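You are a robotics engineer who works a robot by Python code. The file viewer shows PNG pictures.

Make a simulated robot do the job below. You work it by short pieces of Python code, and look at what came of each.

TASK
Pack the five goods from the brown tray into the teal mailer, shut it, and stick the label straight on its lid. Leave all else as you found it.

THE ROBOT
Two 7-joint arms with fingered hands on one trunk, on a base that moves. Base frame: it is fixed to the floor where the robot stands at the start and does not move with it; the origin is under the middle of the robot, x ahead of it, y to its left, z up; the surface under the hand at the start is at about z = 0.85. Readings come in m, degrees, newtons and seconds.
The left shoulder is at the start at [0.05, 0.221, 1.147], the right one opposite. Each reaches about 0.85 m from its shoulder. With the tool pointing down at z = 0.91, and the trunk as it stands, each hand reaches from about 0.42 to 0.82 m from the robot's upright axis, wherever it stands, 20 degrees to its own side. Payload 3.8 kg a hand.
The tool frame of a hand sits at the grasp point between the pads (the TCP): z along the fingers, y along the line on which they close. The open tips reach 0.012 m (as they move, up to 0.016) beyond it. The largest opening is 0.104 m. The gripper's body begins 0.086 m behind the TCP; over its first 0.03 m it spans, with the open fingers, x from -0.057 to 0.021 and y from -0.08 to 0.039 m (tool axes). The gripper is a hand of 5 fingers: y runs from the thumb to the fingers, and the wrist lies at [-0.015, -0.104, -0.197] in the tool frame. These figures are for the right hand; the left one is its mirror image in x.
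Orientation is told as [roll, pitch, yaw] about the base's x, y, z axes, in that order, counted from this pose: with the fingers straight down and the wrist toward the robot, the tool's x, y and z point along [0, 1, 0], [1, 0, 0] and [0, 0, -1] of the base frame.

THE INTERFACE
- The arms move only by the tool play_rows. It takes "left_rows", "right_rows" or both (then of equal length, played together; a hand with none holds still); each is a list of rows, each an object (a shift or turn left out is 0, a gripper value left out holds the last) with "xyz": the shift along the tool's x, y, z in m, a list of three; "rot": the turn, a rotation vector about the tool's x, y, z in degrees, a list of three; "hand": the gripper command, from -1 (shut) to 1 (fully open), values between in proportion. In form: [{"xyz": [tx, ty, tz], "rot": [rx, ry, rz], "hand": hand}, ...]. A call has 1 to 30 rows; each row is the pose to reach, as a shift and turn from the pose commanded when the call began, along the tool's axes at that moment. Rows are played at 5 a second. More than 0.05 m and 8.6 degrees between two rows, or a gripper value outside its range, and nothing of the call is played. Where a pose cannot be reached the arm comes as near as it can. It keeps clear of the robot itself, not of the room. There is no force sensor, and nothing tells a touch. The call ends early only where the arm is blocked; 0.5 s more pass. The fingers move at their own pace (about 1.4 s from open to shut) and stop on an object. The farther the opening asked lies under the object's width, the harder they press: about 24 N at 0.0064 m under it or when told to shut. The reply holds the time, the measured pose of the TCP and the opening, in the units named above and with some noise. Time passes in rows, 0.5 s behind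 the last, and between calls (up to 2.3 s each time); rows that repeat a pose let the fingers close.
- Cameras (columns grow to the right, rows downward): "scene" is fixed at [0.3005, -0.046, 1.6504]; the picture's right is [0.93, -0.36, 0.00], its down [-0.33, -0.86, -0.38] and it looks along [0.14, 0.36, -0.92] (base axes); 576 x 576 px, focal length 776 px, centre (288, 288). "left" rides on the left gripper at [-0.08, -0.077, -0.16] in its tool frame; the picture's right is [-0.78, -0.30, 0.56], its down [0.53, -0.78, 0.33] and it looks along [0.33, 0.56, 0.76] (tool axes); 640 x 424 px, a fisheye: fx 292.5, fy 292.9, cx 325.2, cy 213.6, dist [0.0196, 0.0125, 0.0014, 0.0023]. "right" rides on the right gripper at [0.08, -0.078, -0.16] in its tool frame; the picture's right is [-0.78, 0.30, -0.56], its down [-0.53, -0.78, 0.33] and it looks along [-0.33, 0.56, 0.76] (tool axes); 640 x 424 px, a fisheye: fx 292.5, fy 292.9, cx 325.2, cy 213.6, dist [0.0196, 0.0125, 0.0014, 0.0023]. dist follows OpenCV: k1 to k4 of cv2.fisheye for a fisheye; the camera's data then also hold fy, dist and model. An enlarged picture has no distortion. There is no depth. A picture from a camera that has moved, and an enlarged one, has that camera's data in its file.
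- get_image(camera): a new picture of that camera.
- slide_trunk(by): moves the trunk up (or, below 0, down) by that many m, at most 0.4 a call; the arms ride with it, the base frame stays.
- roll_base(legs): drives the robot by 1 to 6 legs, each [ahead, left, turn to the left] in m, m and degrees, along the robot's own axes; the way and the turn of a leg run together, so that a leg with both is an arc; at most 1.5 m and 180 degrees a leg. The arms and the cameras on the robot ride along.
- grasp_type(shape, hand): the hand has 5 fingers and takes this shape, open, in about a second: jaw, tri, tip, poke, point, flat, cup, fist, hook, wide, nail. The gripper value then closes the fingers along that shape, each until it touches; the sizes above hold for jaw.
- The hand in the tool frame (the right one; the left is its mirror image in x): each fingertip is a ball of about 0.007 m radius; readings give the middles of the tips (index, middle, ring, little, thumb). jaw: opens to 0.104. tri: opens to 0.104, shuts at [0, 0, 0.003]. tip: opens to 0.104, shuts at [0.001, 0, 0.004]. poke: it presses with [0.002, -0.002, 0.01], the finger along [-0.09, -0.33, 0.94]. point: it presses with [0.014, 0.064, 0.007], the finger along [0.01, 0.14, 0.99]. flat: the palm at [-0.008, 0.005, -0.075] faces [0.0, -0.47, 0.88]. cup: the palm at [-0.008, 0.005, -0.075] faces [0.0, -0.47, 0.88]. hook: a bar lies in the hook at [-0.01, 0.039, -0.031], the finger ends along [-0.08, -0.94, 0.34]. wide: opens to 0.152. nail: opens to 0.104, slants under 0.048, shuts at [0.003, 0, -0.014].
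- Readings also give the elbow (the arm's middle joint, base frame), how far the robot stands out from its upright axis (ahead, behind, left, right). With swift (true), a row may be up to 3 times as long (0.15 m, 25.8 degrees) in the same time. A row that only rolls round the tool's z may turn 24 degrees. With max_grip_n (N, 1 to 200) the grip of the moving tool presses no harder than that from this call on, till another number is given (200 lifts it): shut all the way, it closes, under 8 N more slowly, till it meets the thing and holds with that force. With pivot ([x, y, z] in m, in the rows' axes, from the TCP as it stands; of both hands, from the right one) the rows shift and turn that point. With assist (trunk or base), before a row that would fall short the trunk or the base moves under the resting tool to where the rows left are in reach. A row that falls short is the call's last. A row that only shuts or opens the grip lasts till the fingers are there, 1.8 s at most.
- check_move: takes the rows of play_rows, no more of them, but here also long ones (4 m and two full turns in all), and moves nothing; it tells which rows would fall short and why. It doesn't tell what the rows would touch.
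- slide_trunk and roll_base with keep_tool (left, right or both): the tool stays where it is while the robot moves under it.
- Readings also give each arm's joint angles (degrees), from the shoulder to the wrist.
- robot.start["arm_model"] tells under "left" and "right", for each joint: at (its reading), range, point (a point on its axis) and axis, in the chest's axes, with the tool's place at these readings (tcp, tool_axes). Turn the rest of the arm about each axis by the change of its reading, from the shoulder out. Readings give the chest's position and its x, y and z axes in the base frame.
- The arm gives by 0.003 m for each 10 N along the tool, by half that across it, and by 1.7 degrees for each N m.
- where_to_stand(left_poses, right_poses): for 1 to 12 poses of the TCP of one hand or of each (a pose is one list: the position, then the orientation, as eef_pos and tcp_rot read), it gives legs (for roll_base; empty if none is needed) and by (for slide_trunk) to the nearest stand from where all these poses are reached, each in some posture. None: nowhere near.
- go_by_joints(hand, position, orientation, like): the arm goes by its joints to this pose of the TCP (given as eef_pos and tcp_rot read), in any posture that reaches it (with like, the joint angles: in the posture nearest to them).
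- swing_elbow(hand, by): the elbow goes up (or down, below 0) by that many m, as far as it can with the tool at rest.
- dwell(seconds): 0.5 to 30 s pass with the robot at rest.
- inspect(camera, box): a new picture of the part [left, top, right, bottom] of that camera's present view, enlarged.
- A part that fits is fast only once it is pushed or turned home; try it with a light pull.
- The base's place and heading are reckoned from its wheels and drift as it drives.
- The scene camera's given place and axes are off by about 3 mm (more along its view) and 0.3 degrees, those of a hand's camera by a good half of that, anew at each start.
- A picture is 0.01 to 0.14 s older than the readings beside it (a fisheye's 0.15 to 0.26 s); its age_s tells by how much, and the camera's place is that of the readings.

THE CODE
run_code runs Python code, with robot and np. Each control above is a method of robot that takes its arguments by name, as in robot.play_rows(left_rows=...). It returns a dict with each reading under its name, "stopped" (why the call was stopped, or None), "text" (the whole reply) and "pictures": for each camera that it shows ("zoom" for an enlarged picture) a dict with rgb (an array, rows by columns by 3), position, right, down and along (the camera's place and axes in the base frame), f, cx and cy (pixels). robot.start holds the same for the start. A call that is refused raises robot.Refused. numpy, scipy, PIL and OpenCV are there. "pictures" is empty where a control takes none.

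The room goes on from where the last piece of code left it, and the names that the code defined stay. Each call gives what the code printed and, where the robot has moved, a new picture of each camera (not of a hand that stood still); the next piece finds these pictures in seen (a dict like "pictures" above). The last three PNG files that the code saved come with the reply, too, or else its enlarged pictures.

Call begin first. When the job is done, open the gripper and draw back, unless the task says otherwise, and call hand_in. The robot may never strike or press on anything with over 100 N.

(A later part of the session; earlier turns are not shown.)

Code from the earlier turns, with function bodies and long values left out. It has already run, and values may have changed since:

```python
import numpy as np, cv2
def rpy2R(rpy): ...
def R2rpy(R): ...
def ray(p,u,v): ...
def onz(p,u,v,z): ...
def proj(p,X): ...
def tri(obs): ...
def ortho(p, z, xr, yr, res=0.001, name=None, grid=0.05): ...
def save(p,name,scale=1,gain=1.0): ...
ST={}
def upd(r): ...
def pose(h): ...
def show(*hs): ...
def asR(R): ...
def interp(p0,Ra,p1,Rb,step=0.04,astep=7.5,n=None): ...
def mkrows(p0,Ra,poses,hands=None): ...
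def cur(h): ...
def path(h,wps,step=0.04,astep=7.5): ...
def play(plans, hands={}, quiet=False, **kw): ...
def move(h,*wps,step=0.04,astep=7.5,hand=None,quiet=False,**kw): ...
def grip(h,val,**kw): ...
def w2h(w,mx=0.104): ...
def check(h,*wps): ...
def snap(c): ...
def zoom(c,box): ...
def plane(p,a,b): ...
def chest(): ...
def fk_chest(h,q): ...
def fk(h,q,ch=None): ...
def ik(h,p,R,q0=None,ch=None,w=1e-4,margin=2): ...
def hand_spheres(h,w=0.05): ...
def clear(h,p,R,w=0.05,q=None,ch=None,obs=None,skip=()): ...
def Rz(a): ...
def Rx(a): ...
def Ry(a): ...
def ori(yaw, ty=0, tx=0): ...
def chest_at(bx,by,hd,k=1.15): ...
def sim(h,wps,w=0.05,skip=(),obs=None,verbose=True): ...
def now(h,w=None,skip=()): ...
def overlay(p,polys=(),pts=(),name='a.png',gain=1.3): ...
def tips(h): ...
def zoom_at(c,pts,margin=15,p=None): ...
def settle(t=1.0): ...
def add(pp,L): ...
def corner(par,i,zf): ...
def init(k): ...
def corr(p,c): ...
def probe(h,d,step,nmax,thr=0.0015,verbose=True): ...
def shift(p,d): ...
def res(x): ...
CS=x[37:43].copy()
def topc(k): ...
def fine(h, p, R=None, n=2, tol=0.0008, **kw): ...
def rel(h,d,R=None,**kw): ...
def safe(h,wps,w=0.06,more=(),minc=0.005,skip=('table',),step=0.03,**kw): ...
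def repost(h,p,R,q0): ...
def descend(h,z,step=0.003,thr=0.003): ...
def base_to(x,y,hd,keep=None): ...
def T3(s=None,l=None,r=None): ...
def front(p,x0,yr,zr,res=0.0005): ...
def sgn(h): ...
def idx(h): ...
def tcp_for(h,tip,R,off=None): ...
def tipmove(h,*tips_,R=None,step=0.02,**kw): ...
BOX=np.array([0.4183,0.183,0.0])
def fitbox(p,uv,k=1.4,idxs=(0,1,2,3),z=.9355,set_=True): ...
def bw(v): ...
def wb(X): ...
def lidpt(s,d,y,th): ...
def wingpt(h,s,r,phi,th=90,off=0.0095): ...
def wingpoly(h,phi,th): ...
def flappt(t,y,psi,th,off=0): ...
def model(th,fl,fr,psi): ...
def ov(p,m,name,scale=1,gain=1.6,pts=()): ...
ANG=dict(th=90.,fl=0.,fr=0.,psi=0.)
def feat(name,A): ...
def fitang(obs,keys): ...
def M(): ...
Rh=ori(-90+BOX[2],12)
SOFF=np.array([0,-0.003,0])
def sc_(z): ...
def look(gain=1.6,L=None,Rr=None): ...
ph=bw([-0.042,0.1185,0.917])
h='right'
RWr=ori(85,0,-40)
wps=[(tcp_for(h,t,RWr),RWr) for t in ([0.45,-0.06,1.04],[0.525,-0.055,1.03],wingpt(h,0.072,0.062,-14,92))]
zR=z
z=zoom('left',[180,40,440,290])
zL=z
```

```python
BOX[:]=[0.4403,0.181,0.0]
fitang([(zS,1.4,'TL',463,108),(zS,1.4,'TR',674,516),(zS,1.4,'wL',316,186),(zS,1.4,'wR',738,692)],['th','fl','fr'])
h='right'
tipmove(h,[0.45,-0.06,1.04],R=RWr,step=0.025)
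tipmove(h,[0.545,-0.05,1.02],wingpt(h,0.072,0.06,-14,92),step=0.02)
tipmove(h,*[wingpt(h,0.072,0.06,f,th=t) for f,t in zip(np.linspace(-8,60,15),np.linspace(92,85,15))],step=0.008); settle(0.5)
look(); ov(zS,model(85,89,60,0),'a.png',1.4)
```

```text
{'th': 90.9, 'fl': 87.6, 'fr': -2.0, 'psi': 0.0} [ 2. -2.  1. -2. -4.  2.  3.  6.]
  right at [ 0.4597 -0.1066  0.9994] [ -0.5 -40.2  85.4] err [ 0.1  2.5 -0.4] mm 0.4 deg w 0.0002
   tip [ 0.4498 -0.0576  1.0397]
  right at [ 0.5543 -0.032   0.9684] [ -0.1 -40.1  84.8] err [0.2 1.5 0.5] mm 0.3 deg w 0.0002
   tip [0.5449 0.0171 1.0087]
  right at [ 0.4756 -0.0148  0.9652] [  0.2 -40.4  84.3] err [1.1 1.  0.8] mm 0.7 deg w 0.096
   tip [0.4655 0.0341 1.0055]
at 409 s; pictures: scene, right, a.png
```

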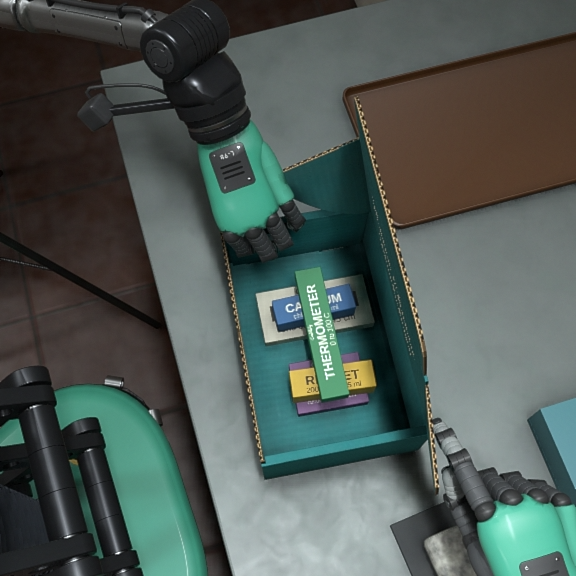

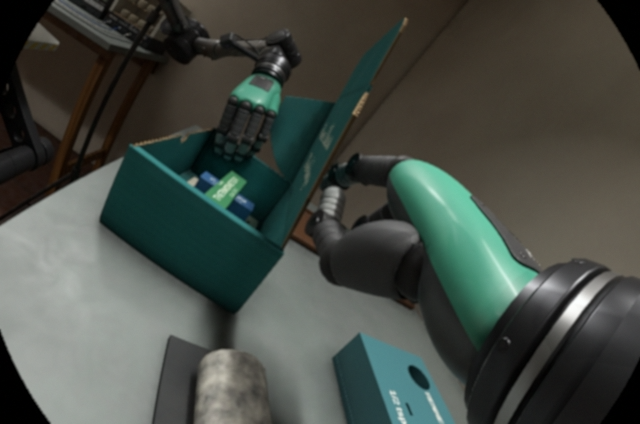

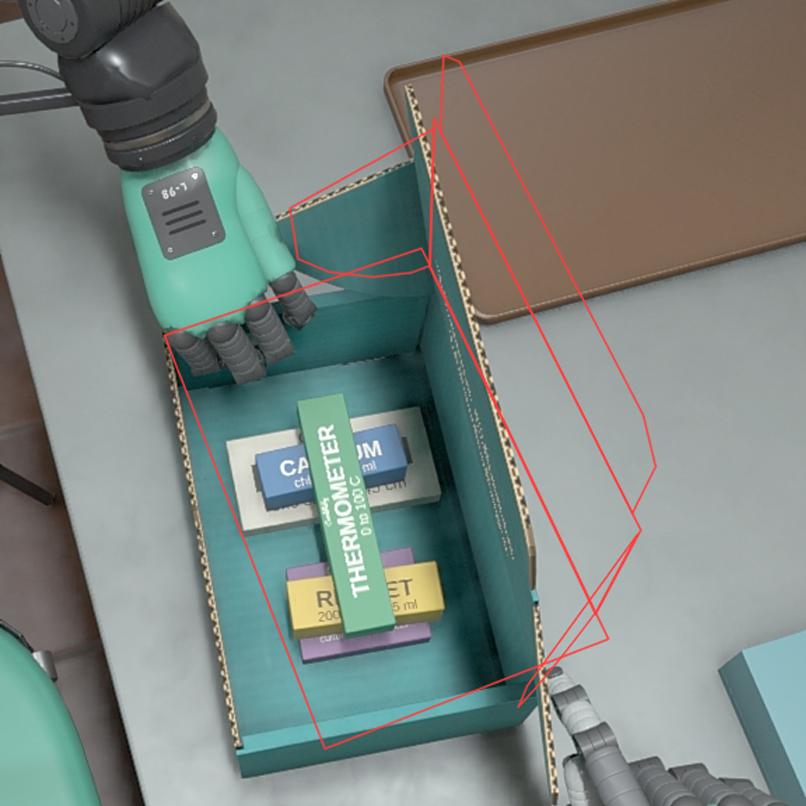

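```python
fitbox(zS,[(163,336),(236,750),(534,700)],idxs=(0,1,2))
fitang([(zS,1.4,'TL',417,158),(zS,1.4,'TR',536,597),(zS,1.4,'wR',555,797)],['th','fr'])
print(wb(tips('right')[0]),wb(tips('right')[4]), pose('left')[0],cur('left')[0],R2rpy(pose('left')[1]),ST['left_fingertips'])
tipmove(h,[0.51,0.015,1.008],[0.52,-0.05,1.015],step=0.01); settle(1)
look()
```

```text
box [  0.4165   0.1753 -10.1634] res mm [ 0.1  6.9 -2.5 -4.8  2.3 -2.1]
{'th': 81.4, 'fl': 87.6, 'fr': 8.2, 'psi': 0.0} [ 1. -1.  0.  5.  0.  4.]
[ 0.073  -0.1303  1.0056] [ 0.0734 -0.1723  1.0057] [0.3966 0.3005 0.9155] [0.3982 0.301  0.9136] [ 12.5   0.5 -96. ] [[-0.0065, 0.0058, 0.0036], [0.0111, 0.0081, 0.004], [0.0283, 0.0097, 0.0012], [0.0434, 0.007, -0.0122], [0.0022, -0.0121, 0.0031]]
  right at [ 0.5308 -0.0978  0.9765] [ -0.2 -40.1  84.9] err [0.1 1.3 1.4] mm 0.3 deg w 0.096
   tip [ 0.5215 -0.0489  1.0175]
at 413 s; pictures: scene, right, a.png
```

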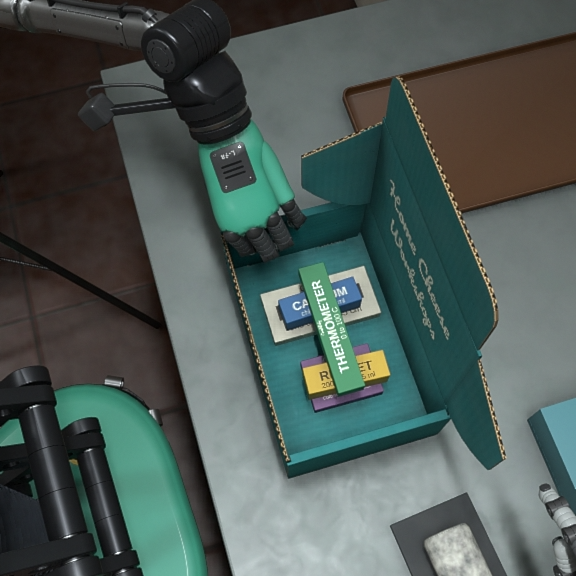

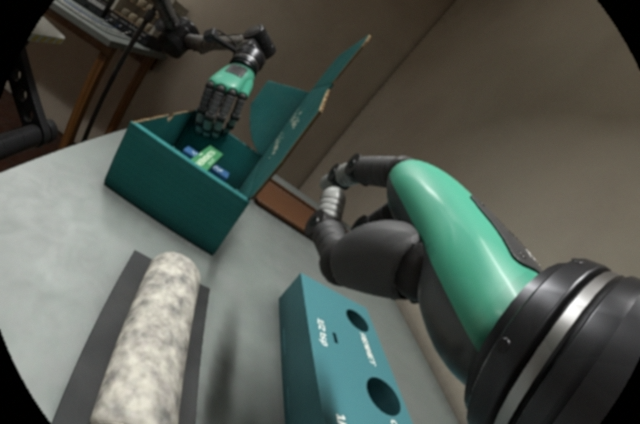

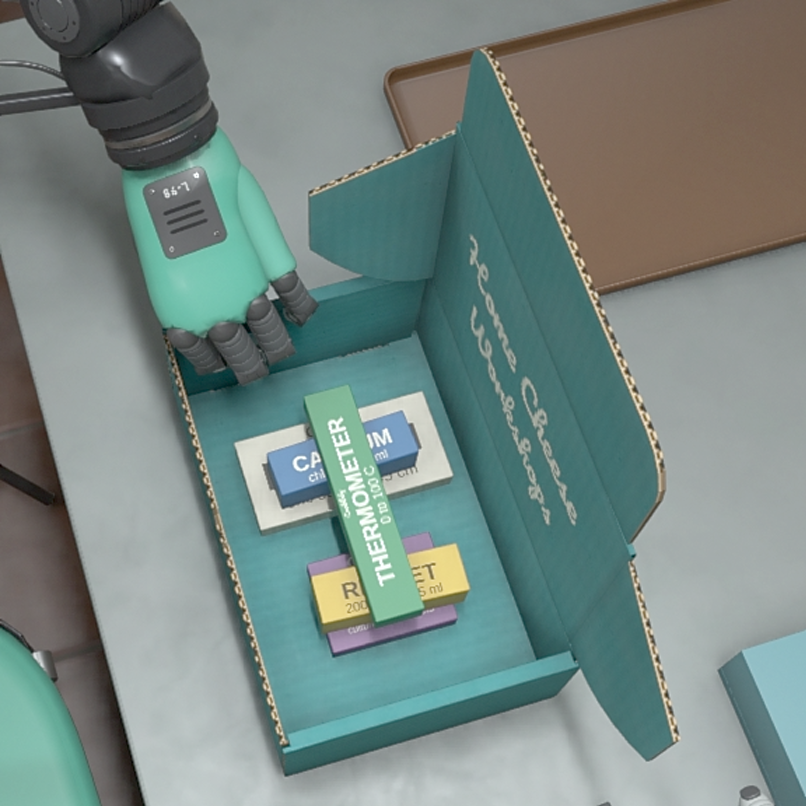

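```python
fitbox(zS,[(163,336),(282,754),(578,667)],idxs=(0,1,2))
fitang([(zS,1.4,'TL',459,127),(zS,1.4,'TR',633,552),(zS,1.4,'wL',310,193),(zS,1.4,'wR',677,741)],['th','fl','fr'])
move('left',(cur('left')[0]+[0,0,-0.002],ori(-92.5,12)),astep=1)
t0=wingpt(h,0.07,0.066,-8,ANG['th']); print(t0)
tipmove(h,t0+[0.008,-0.03,0],t0+[0.008,0,0],step=0.015)
tipmove(h,t0+[-0.04,0.002,0],step=0.005); settle(0.5)
look()
```

```text
box [ 0.4292  0.1776 -4.4481] res mm [-0.5  2.9  0.5 -1.8 -0.  -1.1]
{'th': 89.8, 'fl': 85.7, 'fr': 2.3, 'psi': 0.0} [ 3. -1.  2.  0. -6.  2.  1.  5.]
  left at [0.397  0.3004 0.9152] [ 12.6   0.  -93.2] err [-1.2 -0.6  3.6] mm 0.9 deg w 0.0023
[ 0.5118 -0.0029  1.0071]
  right at [ 0.531  -0.0492  0.9669] [ -0.1 -39.9  84.9] err [1.8 2.6 0.8] mm 0.2 deg w 0.096
   tip [ 0.5217 -0.0002  1.0078]
  right at [ 0.4819 -0.0488  0.9654] [  0.  -40.1  84.6] err [ 0.7  1.  -0.7] mm 0.4 deg w 0.0001
   tip [0.4729 0.0001 1.0064]
at 419 s; pictures: scene, right, a.png
```

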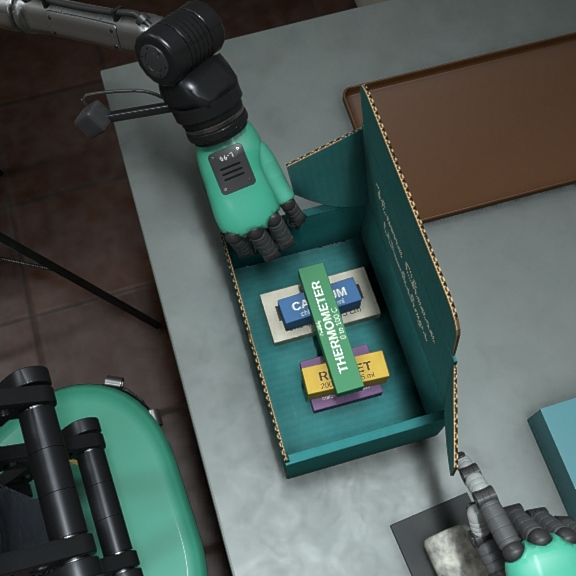

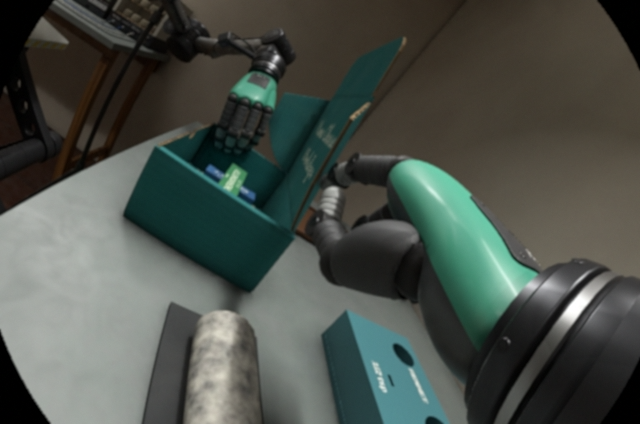

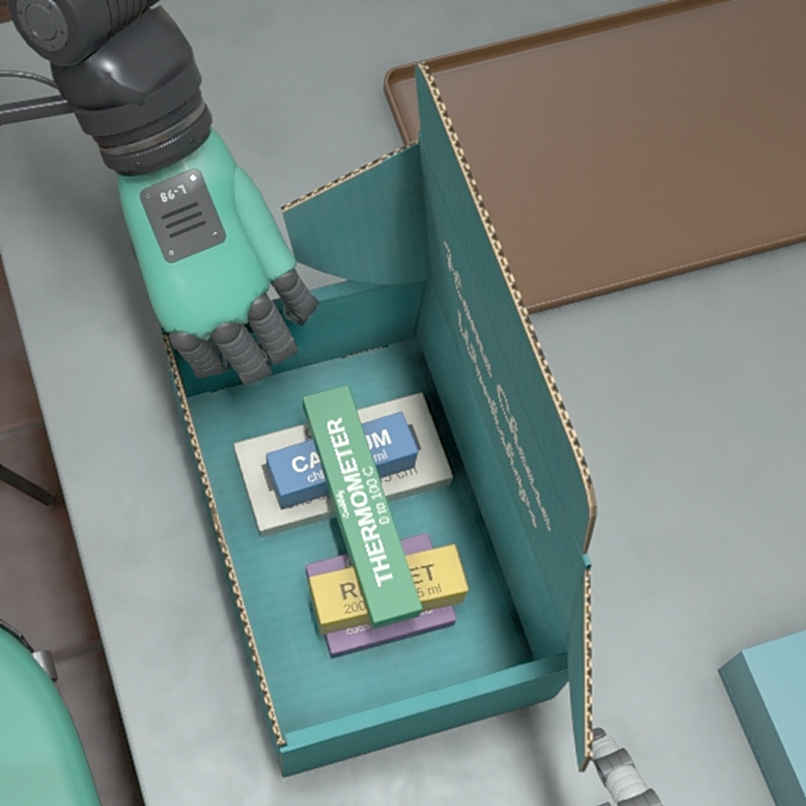

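```python
ANG['fr']=20
fitang([(zS,1.4,'TL',421,143),(zS,1.4,'TR',587,562),(zS,1.4,'wL',283,210),(zS,1.4,'wR',590,757)],['th','fl','fr'])
tipmove(h,*[wingpt(h,0.072,r,f,th=t) for f,t,r in zip(np.linspace(ANG['fr']+3,62,10),np.linspace(83,84,10),np.linspace(.066,.06,10))],step=0.008); settle(0.5)
look(); ov(zS,model(84,86,62,0),'a.png',1.4)
```

```text
{'th': 82.7, 'fl': 85.3, 'fr': 19.3, 'psi': 0.0} [ 2. -5.  5.  4. -7.  2. -0.  6.]
  right at [ 0.4517 -0.0183  0.9629] [  0.  -40.2  84.8] err [1.6 1.3 0.4] mm 0.3 deg w 0.0961
   tip [0.442  0.0301 1.0028]
at 422 s; pictures: scene, right, a.png
```

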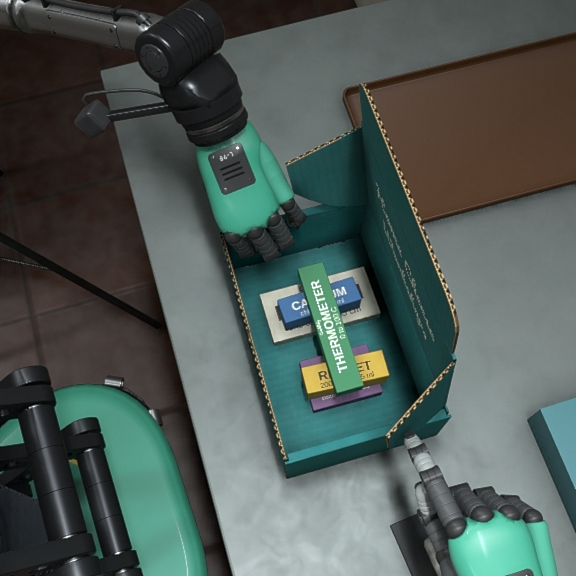

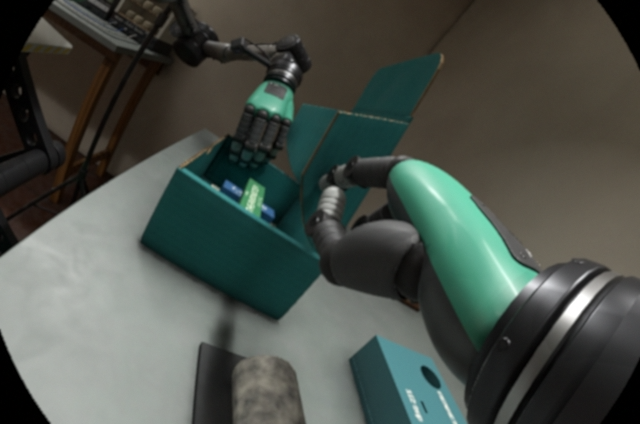

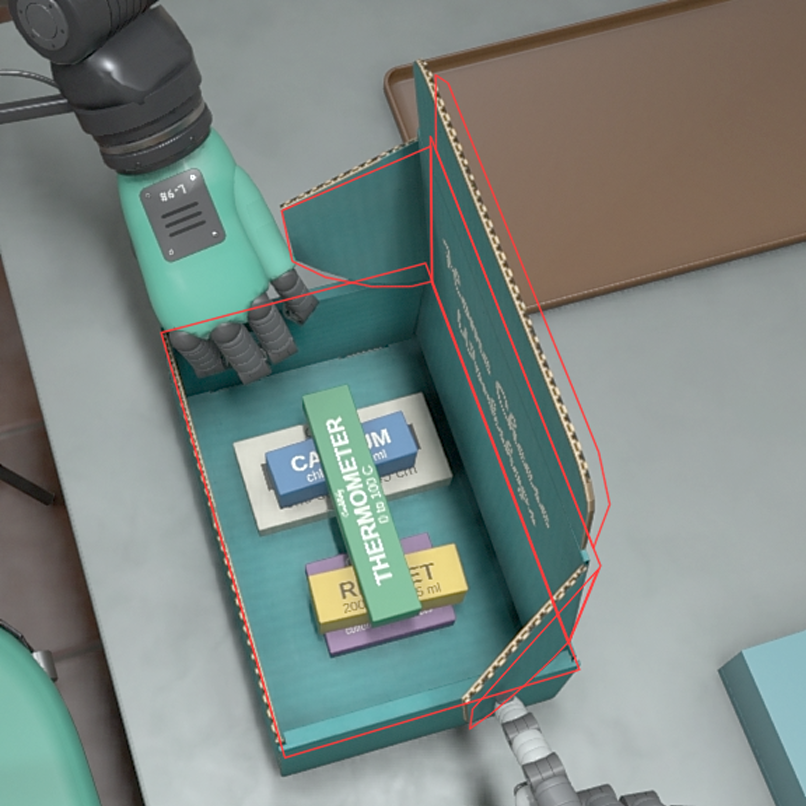

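```python
R70r=ori(70,0,-40)
N=16
pl=[]
for f,t,r,yw in zip(np.linspace(64,123,N),np.interp(np.arange(N),[0,7,N],[85,90,91]),np.linspace(.059,.053,N),np.linspace(84,70,N)):
    R=ori(yw,0,-40); pl.append((tcp_for(h,wingpt(h,0.078,r,f,th=t)+[0,0.002,0],R),R))
play({h:pl}); settle(1.0)
z=zoom('scene',[190,50,530,495]); zS1=sc_(z); save(z,'b.png',gain=1.6,scale=1.4)
tipmove(h,*[wingpt(h,0.078,0.053,f,th=91) for f in range(115,49,-10)],step=0.012); settle(1.5)
look()
```

```text
right at [0.4484 0.0407 0.9766] [  0.1 -40.3  69.8] err [0.  1.5 0.4] mm 0.3 deg w 0.0958
  right at [ 0.4563 -0.0205  0.9766] [  0.1 -40.2  69.9] err [0.6 1.7 0.7] mm 0.2 deg w 0.0958
   tip [0.4596 0.0287 1.0165]
at 430 s; pictures: scene, right, b.png, a.png
```

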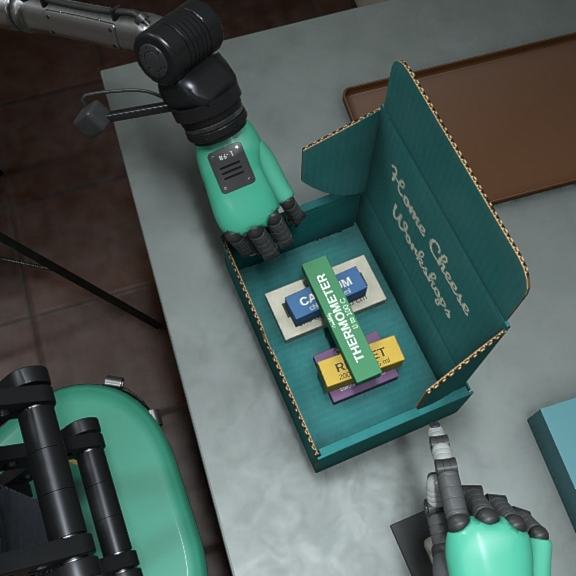

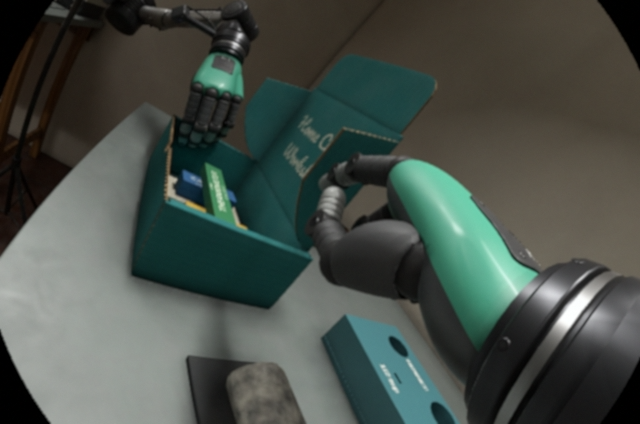

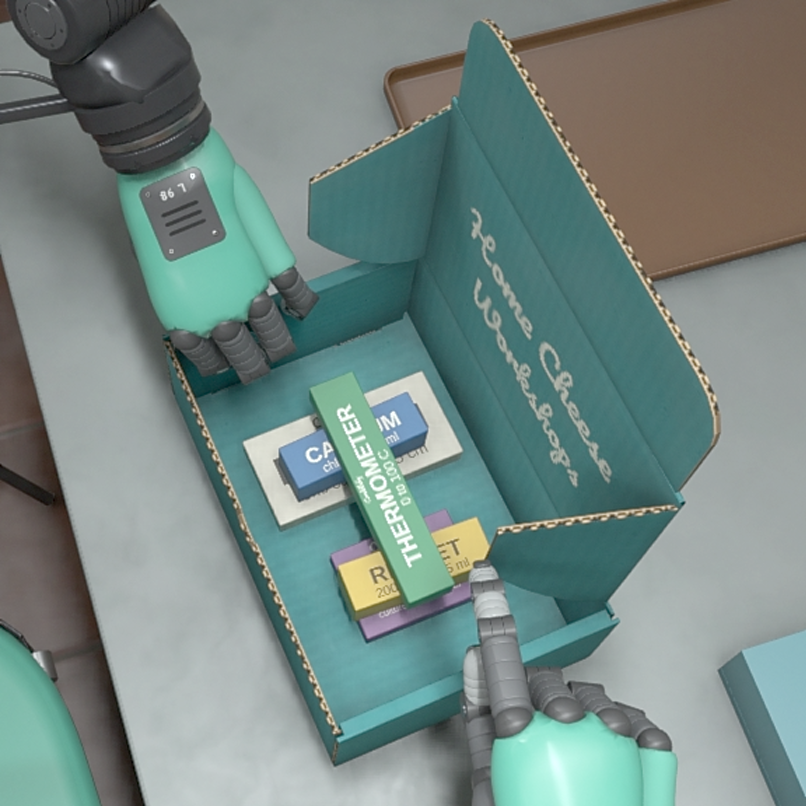

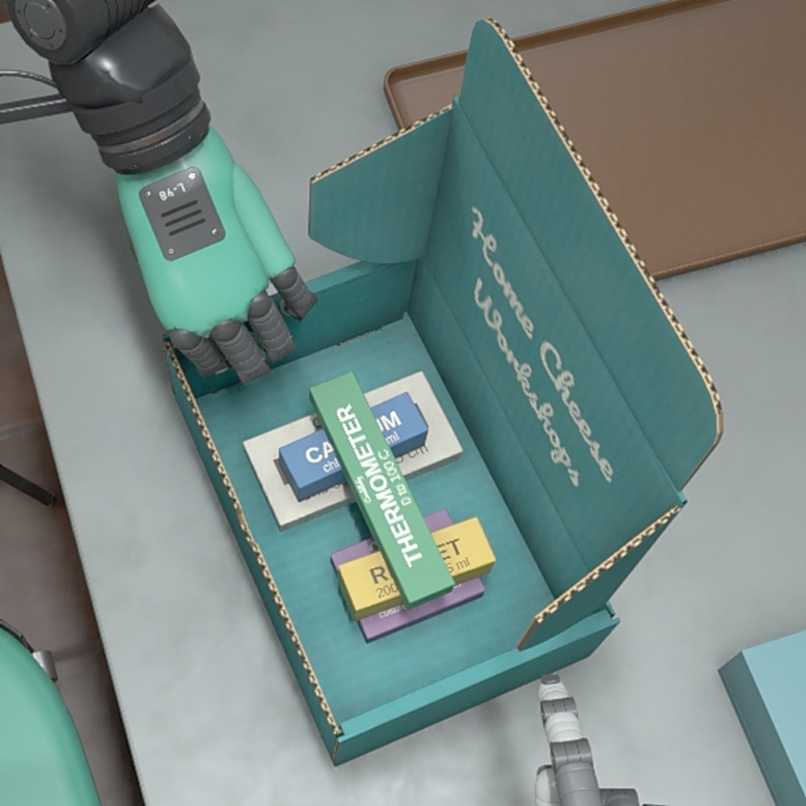

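```python
fitbox(zS,[(163,336),(335,738),(619,621)],idxs=(0,1,2))
ANG['fr']=100; ANG['th']=91
fitang([(zS1,1.4,'TL',457,100),(zS1,1.4,'TR',682,502),(zS1,1.4,'wL',311,182),(zS1,1.4,'wR',498,530)],['th','fl','fr'])
fitang([(zS,1.4,'TL',458,100),(zS,1.4,'TR',684,502),(zS,1.4,'wL',312,181),(zS,1.4,'wR',538,617)],['th','fl','fr'])
z=zoom('right',[120,40,450,320]); zR=z; ov(z,M(),'c.png'); ov(zS,M(),'a.png',1.4)
```

```text
box [0.444  0.1847 2.0136] res mm [ 0.2  1.4  1.3 -1.8 -1.5  0.3]
{'th': 90.9, 'fl': 88.2, 'fr': 109.2, 'psi': 0.0} [ 2. -4.  1. -7. -3.  1. -5.  1.]
{'th': 91.1, 'fl': 88.1, 'fr': 75.9, 'psi': 0.0} [ 2. -4.  1. -8. -3.  1. -4.  3.]
at 430 s; pictures: c.png, a.png
```

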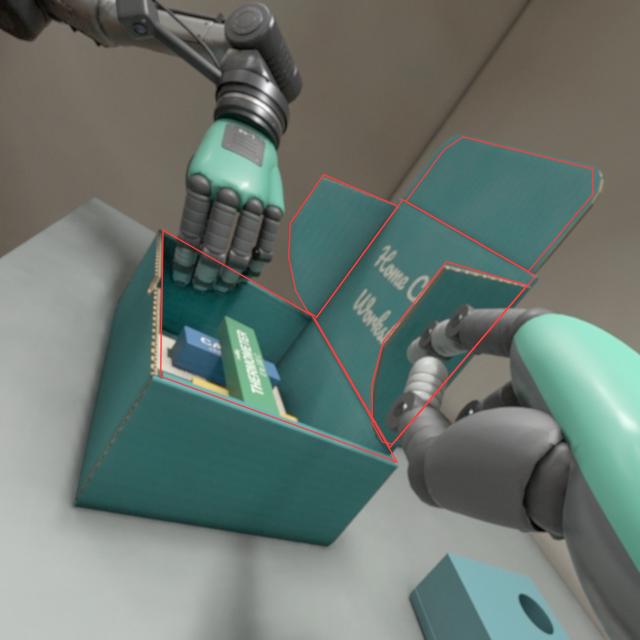

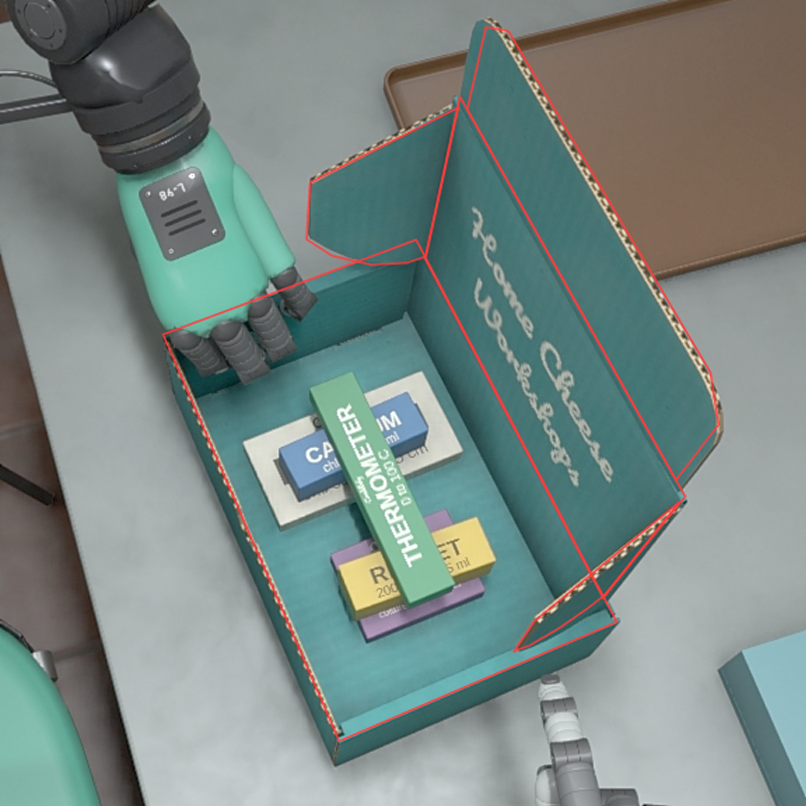

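```python
tipmove('right',[0.43,-0.05,1.06],step=0.025)
move('right',([0.40,-0.06,1.15],ori(50,0,-20)),step=0.03)
upd(robot.grasp_type(shape='tri',hand='right')); grip('right',w2h(0.04)); show('right')
def flap_pose(psi,th,t=0.058,y=-0.02,tx=None):
    if tx is None: tx=np.interp(psi,[0,60,105],[-12,-60,-78])
    R=ori(BOX[2],0,tx); return flappt(t,y,psi,th)-R[:,2]*0.003,R
wps=[(flap_pose(0,91)[0]+[-0.01,0,0.05],flap_pose(0,91)[1])]+[flap_pose(p,90) for p in (0,30,60,85,105)]
for q0 in (ST['right_joint angles'],[60,30,-40,100,40,-60,40]):
    q=np.array(q0)
    for p,R in wps:
        q,e=ik('right',p,R,q0=q,w=1e-3); print(p.round(3),np.round(q),round(e,4),fk('right',q)[2][3].round(2))
check('right',*wps)
```

```text
right at [ 0.4275 -0.0975  1.0193] [  0.  -40.1  69.8] err [ 0.8  1.8 -1. ] mm 0.2 deg w 0.0958
   tip [ 0.4309 -0.0482  1.0591]
  right at [ 0.4006 -0.0586  1.1485] [ -0.3 -20.1  50.2] err [ 0.6  1.4 -1.5] mm 0.3 deg w 0.0958
  right width 0.0406 None
right [0.3991, -0.0584, 1.1495] [-0.3, -20.1, 50.3] w 0.0406 q [21.1, 144.5, -14.2, 119.0, 21.4, 41.9, 98.9] elb [-0.013, -0.209, 1.3841]
t 436.3 base [-0.0355, 0.1858, -0.6] trunk [-0.225, 0.232] stopped None
[0.516 0.168 1.202] [-50. 145.  90. 103.  74. -76.  68.] 0.0276 [ 0.23 -0.18  1.28]
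[0.522 0.167 1.152] [-57. 145.  90. 106.  67. -76.  71.] 0.0221 [ 0.24 -0.18  1.26]
[0.492 0.166 1.144] [-58. 145.  85. 124.  38. -84.  92.] 0.0 [ 0.25 -0.18  1.25]
[0.47  0.166 1.122] [-64. 145.  72. 135.  -0. -95. 105.] 0.0051 [ 0.26 -0.18  1.22]
[0.462 0.165 1.097] [-64. 145.  60. 137. -17. -98. 112.] 0.0192 [ 0.26 -0.18  1.21]
[0.464 0.165 1.077] [-64. 145.  52. 135. -29. -99. 116.] 0.0347 [ 0.26 -0.19  1.21]
[0.516 0.168 1.202] [  95.   13.  -47.   95.   39. -109.   50.] 0.0 [ 0.3  -0.09  1.15]
[0.522 0.167 1.152] [  89.   16.  -49.   99.   36. -106.   52.] 0.0 [ 0.3  -0.1   1.12]
[0.492 0.166 1.144] [ 81.  26. -57. 124.  15. -99.  62.] 0.0 [ 0.28 -0.14  1.08]
[0.47  0.166 1.122] [ 75.  34. -74. 134. -20. -92.  75.] 0.0 [ 0.25 -0.18  1.05]
[0.462 0.165 1.097] [ 71.  36. -84. 133. -40. -90.  82.] 0.0 [ 0.24 -0.19  1.04]
[0.464 0.165 1.077] [ 69.  36. -90. 128. -54. -89.  89.] 0.0 [ 0.23 -0.19  1.03]
right hand would fall short: row 1, 2, 3, 4, 5, 6 (row 1: joint 2, 7 at its end (1 is at the shoulder); short by 0.15 m and 28.0 degrees; another posture of the arm reaches the last pose; with assist the robot looks for a place from which the rows are in reach)
right fingertips at the last pose, as now bent (base frame): [[0.473, 0.175, 1.103], [0.474, 0.158, 1.103], [0.409, 0.14, 1.081], [0.403, 0.129, 1.082], [0.461, 0.167, 1.049]]
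at 436 s; pictures: scene, right
```

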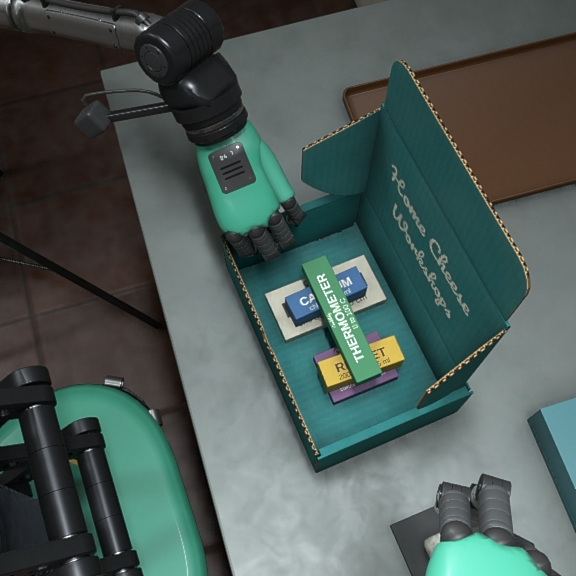

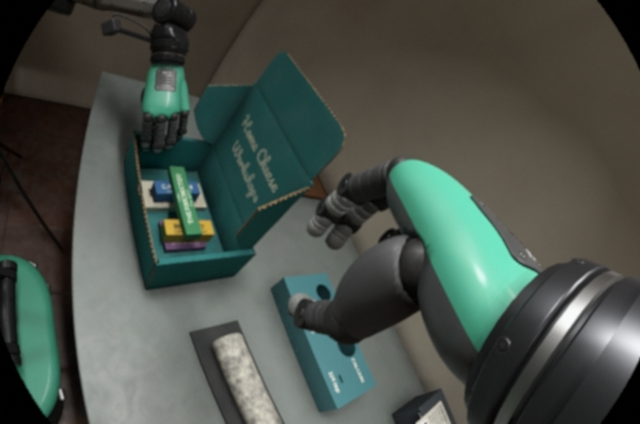

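```python
check('right',([0.46,-0.27,1.12],ori(50,0,-35)))
move('right',([0.46,-0.27,1.12],ori(50,0,-35)),step=0.03); show('right')
repost('right',[0.50,-0.25,1.14],ori(10,0,-35),[55,30,-10,90,70,-60,0])
```

```text
every row is in reach
right fingertips at the last pose, as now bent (base frame): [[0.47, -0.245, 1.132], [0.483, -0.256, 1.132], [0.455, -0.314, 1.161], [0.461, -0.324, 1.166], [0.447, -0.285, 1.101]]
  right at [ 0.4618 -0.2699  1.1189] [ -0.  -35.   50.2] err [ 1.8  0.1 -1.1] mm 0.2 deg w 0.0406
right [0.4618, -0.2699, 1.1189] [0.0, -35.0, 50.2] w 0.0406 q [7.1, 112.0, -12.2, 76.8, 8.0, 66.5, 90.0] elb [0.0394, -0.3096, 1.2477]
t 438.4 base [-0.0355, 0.1858, -0.6] trunk [-0.225, 0.232] stopped None
wanted [ 33.  45.  27. 109.  62. -76. -10.] None
clear right [('wingR', (0.232, 21)), ('table', (0.263, 33)), ('lid', (0.289, 0))] q [55.9, 105.7, -39.6, 109.5, 106.0, -23.2, -3.1] elb [-0.0195, -0.3219, 1.2024]
at 441 s; pictures: scene, right
```

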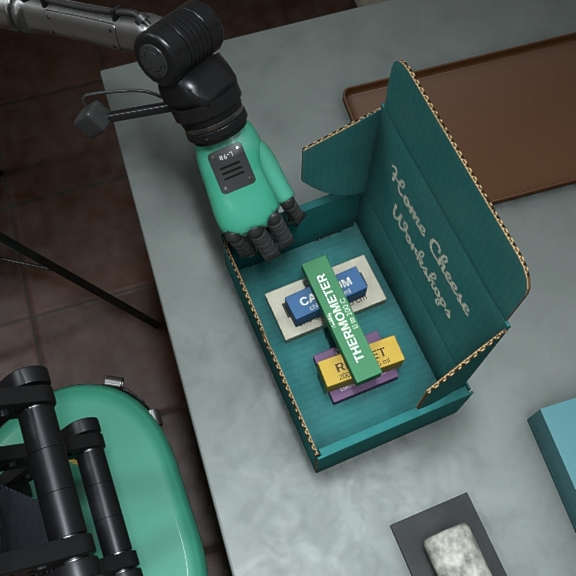

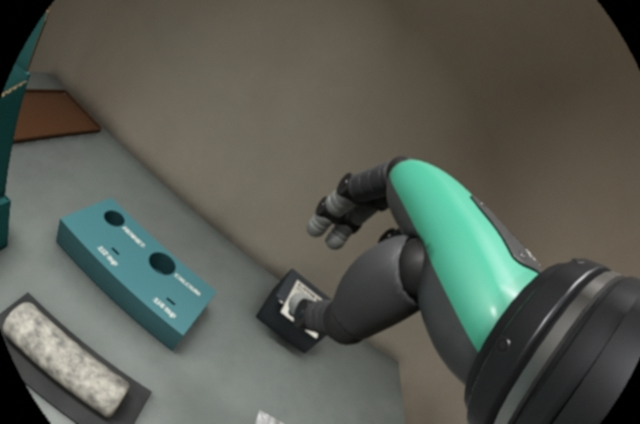

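```python
r=upd(robot.swing_elbow(hand='right',by=-0.2)); now('right')
pre=[([0.48,-0.05,1.22],ori(10,0,-20)),([0.49,0.16,1.22],ori(2,0,-15))]
check('right',*pre,*wps)
```

```text
clear right [('wingR', (0.232, 21)), ('table', (0.263, 33)), ('lid', (0.289, 0))] q [166.3, 103.3, -134.1, 109.5, 84.9, -44.3, 0.7] elb [0.0093, -0.3258, 1.097]
every row is in reach
right fingertips at the last pose, as now bent (base frame): [[0.473, 0.174, 1.102], [0.474, 0.156, 1.102], [0.408, 0.138, 1.08], [0.403, 0.127, 1.081], [0.461, 0.165, 1.048]]
at 444 s; pictures: scene
```

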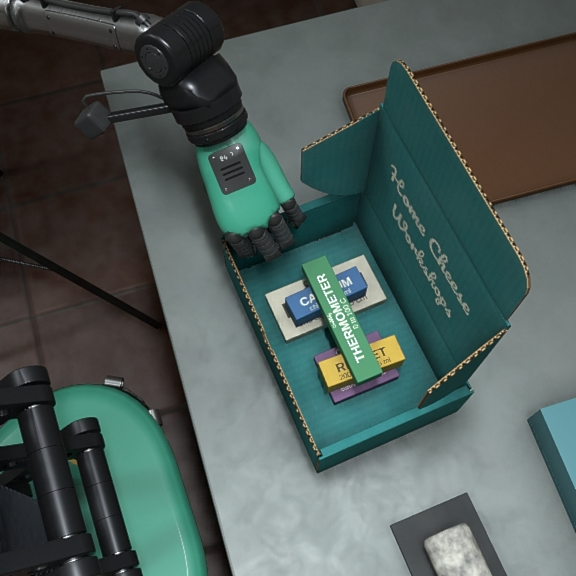

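```python
move('right',*pre,step=0.03); show('right')
pF,RF=flap_pose(0,91)
move('right',(pF+[-0.008,0,0.04],RF),step=0.02); settle()
T=tips('right'); print([wb(t).round(4) for t in T]); show('right')
z=zoom('right',[200,120,450,370]); zR=z; ov(z,M(),'c.png',pts=T)
z=zoom('left',[0,20,300,280]); zL=z; ov(z,M(),'b.png',pts=T)
```

```text
right at [0.491  0.1596 1.2191] [ -0.2 -14.8   2.1] err [ 1.  -0.4 -0.9] mm 0.3 deg w 0.0406
right [0.491, 0.1596, 1.2191] [-0.2, -14.8, 2.1] w 0.0406 q [148.3, 28.7, -105.9, 100.9, 85.8, -72.2, 71.4] elb [0.1909, -0.1517, 1.3456]
t 447.7 base [-0.0355, 0.1858, -0.6] trunk [-0.225, 0.232] stopped None
  right at [0.5179 0.167  1.1897] [ -0.2 -11.9   2.2] err [ 0.2 -0.6 -2.2] mm 0.3 deg w 0.0406
[array([ 0.1003, -0.0092,  1.1933]), array([ 0.1002, -0.0278,  1.1937]), array([ 0.0534, -0.0433,  1.2454]), array([ 0.0524, -0.0548,  1.2511]), array([ 0.0453, -0.0191,  1.1829])]
right [0.5173, 0.1683, 1.1917] [-0.2, -12.0, 2.2] w 0.0406 q [143.5, 25.6, -106.8, 95.7, 85.2, -70.3, 69.6] elb [0.213, -0.1375, 1.3354]
t 449.7 base [-0.0355, 0.1858, -0.6] trunk [-0.225, 0.232] stopped None
at 450 s; pictures: scene, right, c.png, b.png
```

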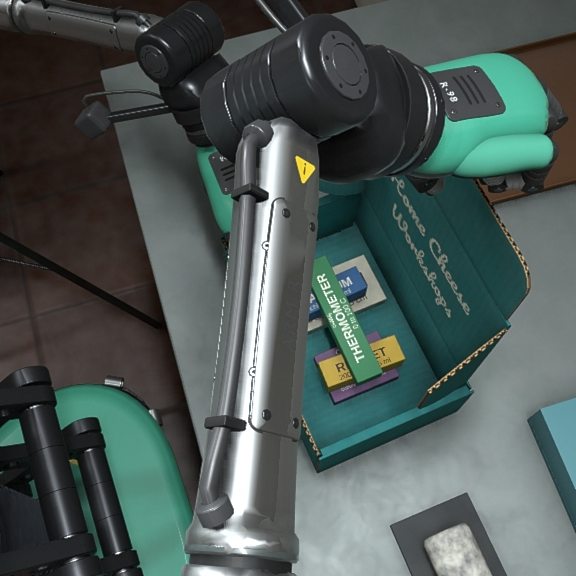

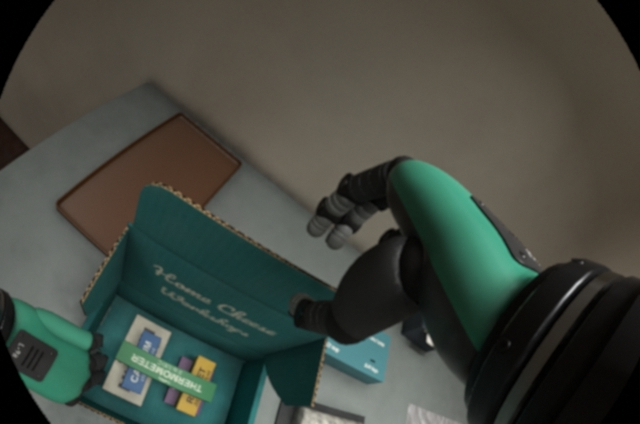

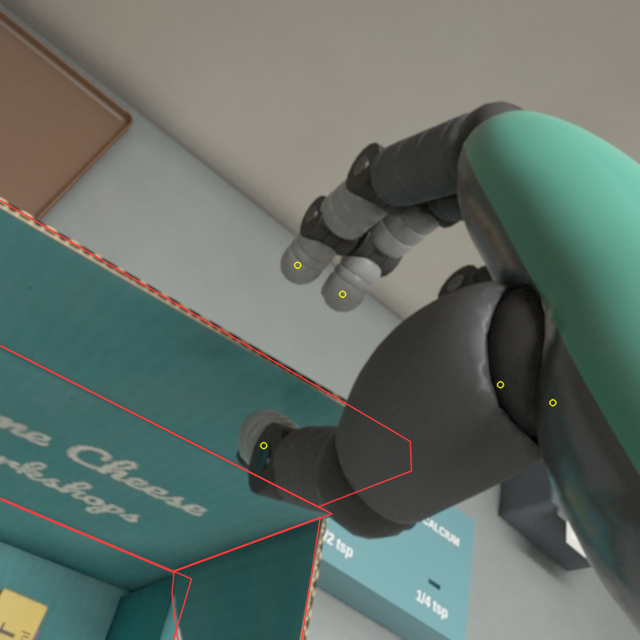

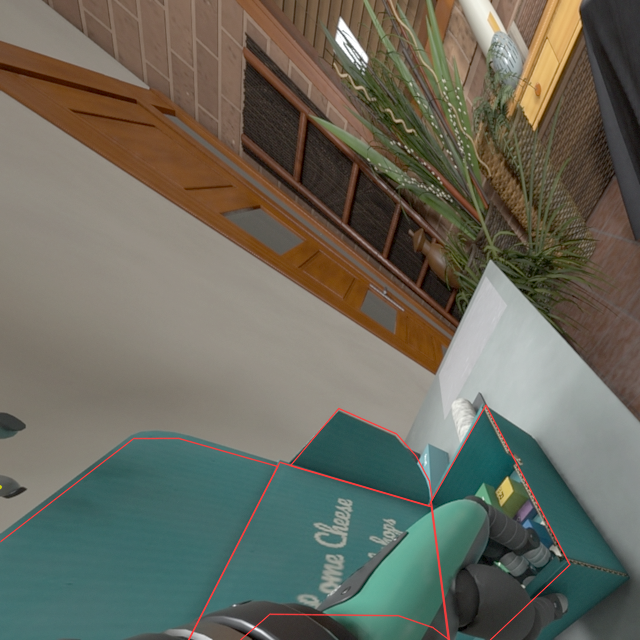

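```python
move('right',(pF,RF),step=0.01)
grip('right',-1,max_grip_n=12); print(ST['right_fingertips'])
pl=[flap_pose(p,t) for p,t in zip(np.linspace(3,45,15),np.interp(np.linspace(3,45,15),[0,15,45],[91,88,88]))]
play({'right':pl}); settle(0.5); print(ST['right_fingertips'])
z=zoom('right',[40,120,450,424]); zR=z; ov(z,model(88,88,76,45),'c.png')
z=zoom('left',[0,60,330,330]); zL=z; ov(z,model(88,88,76,45),'b.png')
```

```text
right at [0.5254 0.1678 1.1519] [ -0.2 -12.    2.2] err [-0.3  0.2 -0. ] mm 0.2 deg w 0.0406
  right width 0.0 None
[[0.0085, 0.0028, 0.0046], [-0.0092, 0.0035, 0.0037], [-0.0246, -0.0073, -0.0571], [-0.0361, -0.0084, -0.063], [-0.0002, -0.0096, 0.0026]]
  right at [0.47   0.1649 1.1398] [  0.3 -48.5   1.5] err [-2.7 -0.8  7.3] mm 0.6 deg w 0.0
[[0.0099, 0.0041, 0.0042], [-0.0093, 0.0043, 0.0039], [-0.0239, -0.0034, -0.0661], [-0.037, -0.006, -0.0713], [0.0007, -0.0088, 0.002]]
at 457 s; pictures: scene, right, c.png, b.png
```

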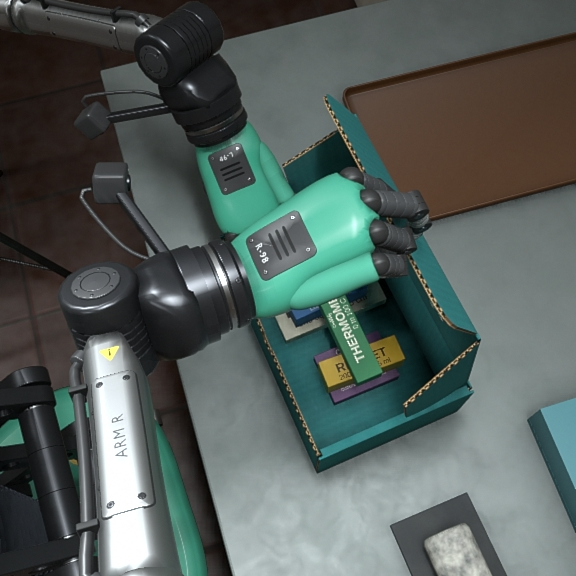

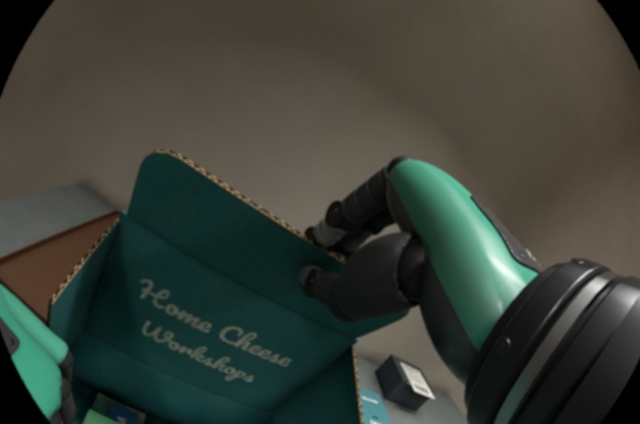

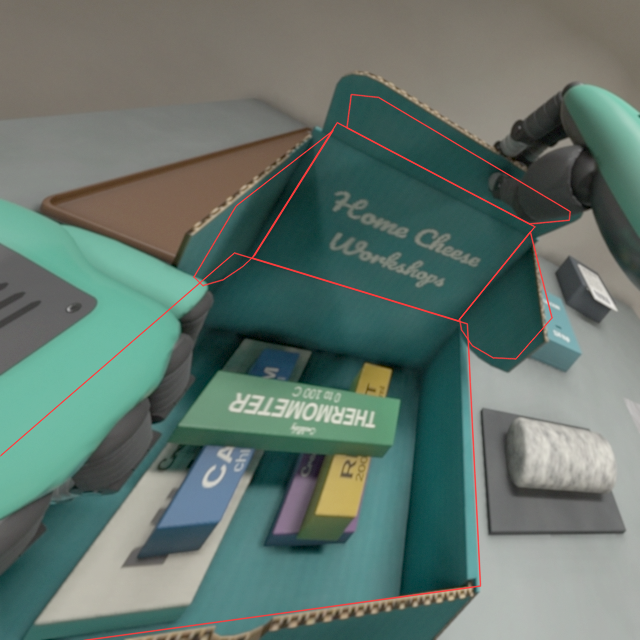

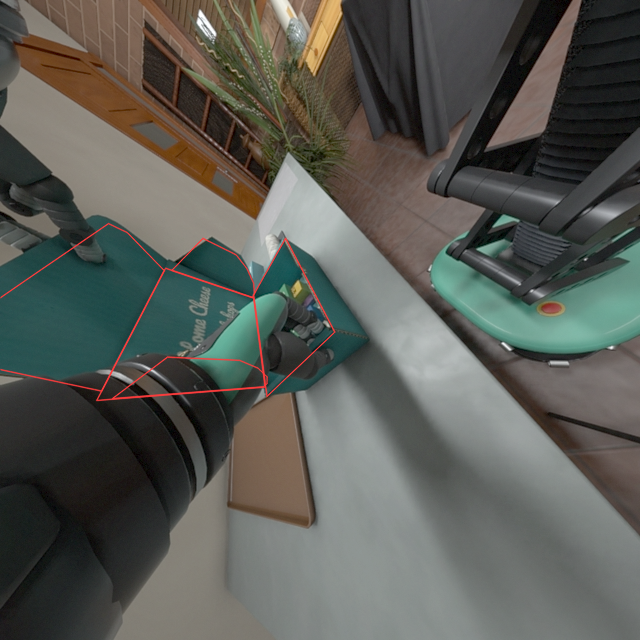

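```python
look(); 
z=zoom('right',[100,120,450,400]); zR=z; save(z,'c.png',gain=1.8)
print([wb(t).round(4) for t in tips('right')[[0,1,4]]])
```

```text
[array([ 0.0305, -0.0103,  1.1387]), array([ 0.0303, -0.0295,  1.139 ]), array([ 0.0203, -0.0194,  1.1305])]
at 457 s; pictures: a.png, c.png
```

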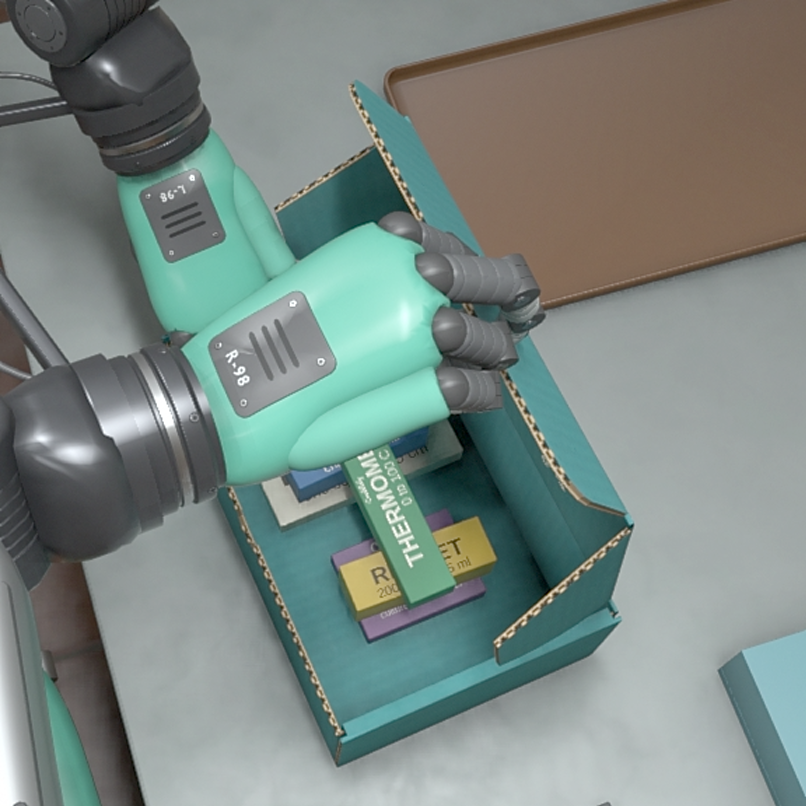

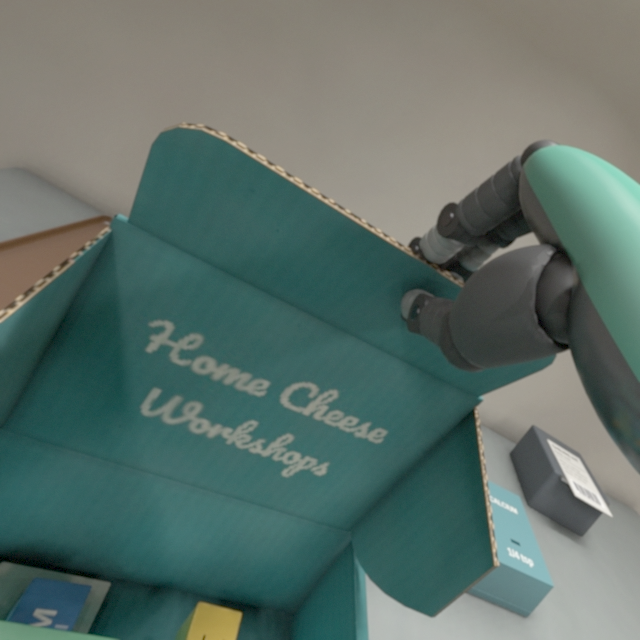

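```python
ANG['psi']=25; ANG['th']=83
fitang([(zS,1.4,'TR',631,524),(zS,1.4,'wL',275,209),(zS,1.4,'wR',496,647),(zR,1,'TL',117,218),(zR,1,'TR',479,398),(zR,1,'wR',496,563),(zR,1,'fL',195,126),(zS,1.4,'fR',578,497)],['th','fl','fr','psi'])
for ps in (50,55,60,65,70):
    play({'right':[flap_pose(ps-2.5,88,t=0.054),flap_pose(ps,88,t=0.054)]})
    if np.linalg.norm(pose('right')[0]-cur('right')[0])>0.011: break
settle(0.5); look()
z=zoom('right',[100,120,450,400]); zR=z; save(z,'c.png',gain=1.8)
```

```text
{'th': 81.7, 'fl': 87.9, 'fr': 75.4, 'psi': 25.8} [ -0.  -6.  -1.   1.  -5.  -1.  19.  -1.   4.  -3.   8.   1.  43.  25. -42. -52.]
  right at [0.4707 0.1665 1.1316] [  0.1 -52.4   2.1] err [-1.7  0.8  5.6] mm 0.4 deg w 0.0
  right at [0.4674 0.1646 1.1264] [  0.3 -56.4   1.8] err [-2.1 -1.   4.4] mm 0.4 deg w 0.0
  right at [0.4656 0.1639 1.122 ] [  0.8 -60.1   1.2] err [-1.4 -1.6  4.2] mm 0.4 deg w 0.0
  right at [0.4633 0.164  1.118 ] [  0.1 -62.5   1.7] err [-1.7 -1.4  4.6] mm 0.6 deg w 0.0
  right at [0.463  0.1637 1.1119] [  0.4 -64.2   1.3] err [-0.3 -1.7  3. ] mm 0.4 deg w 0.0
at 462 s; pictures: scene, right, a.png, c.png
```

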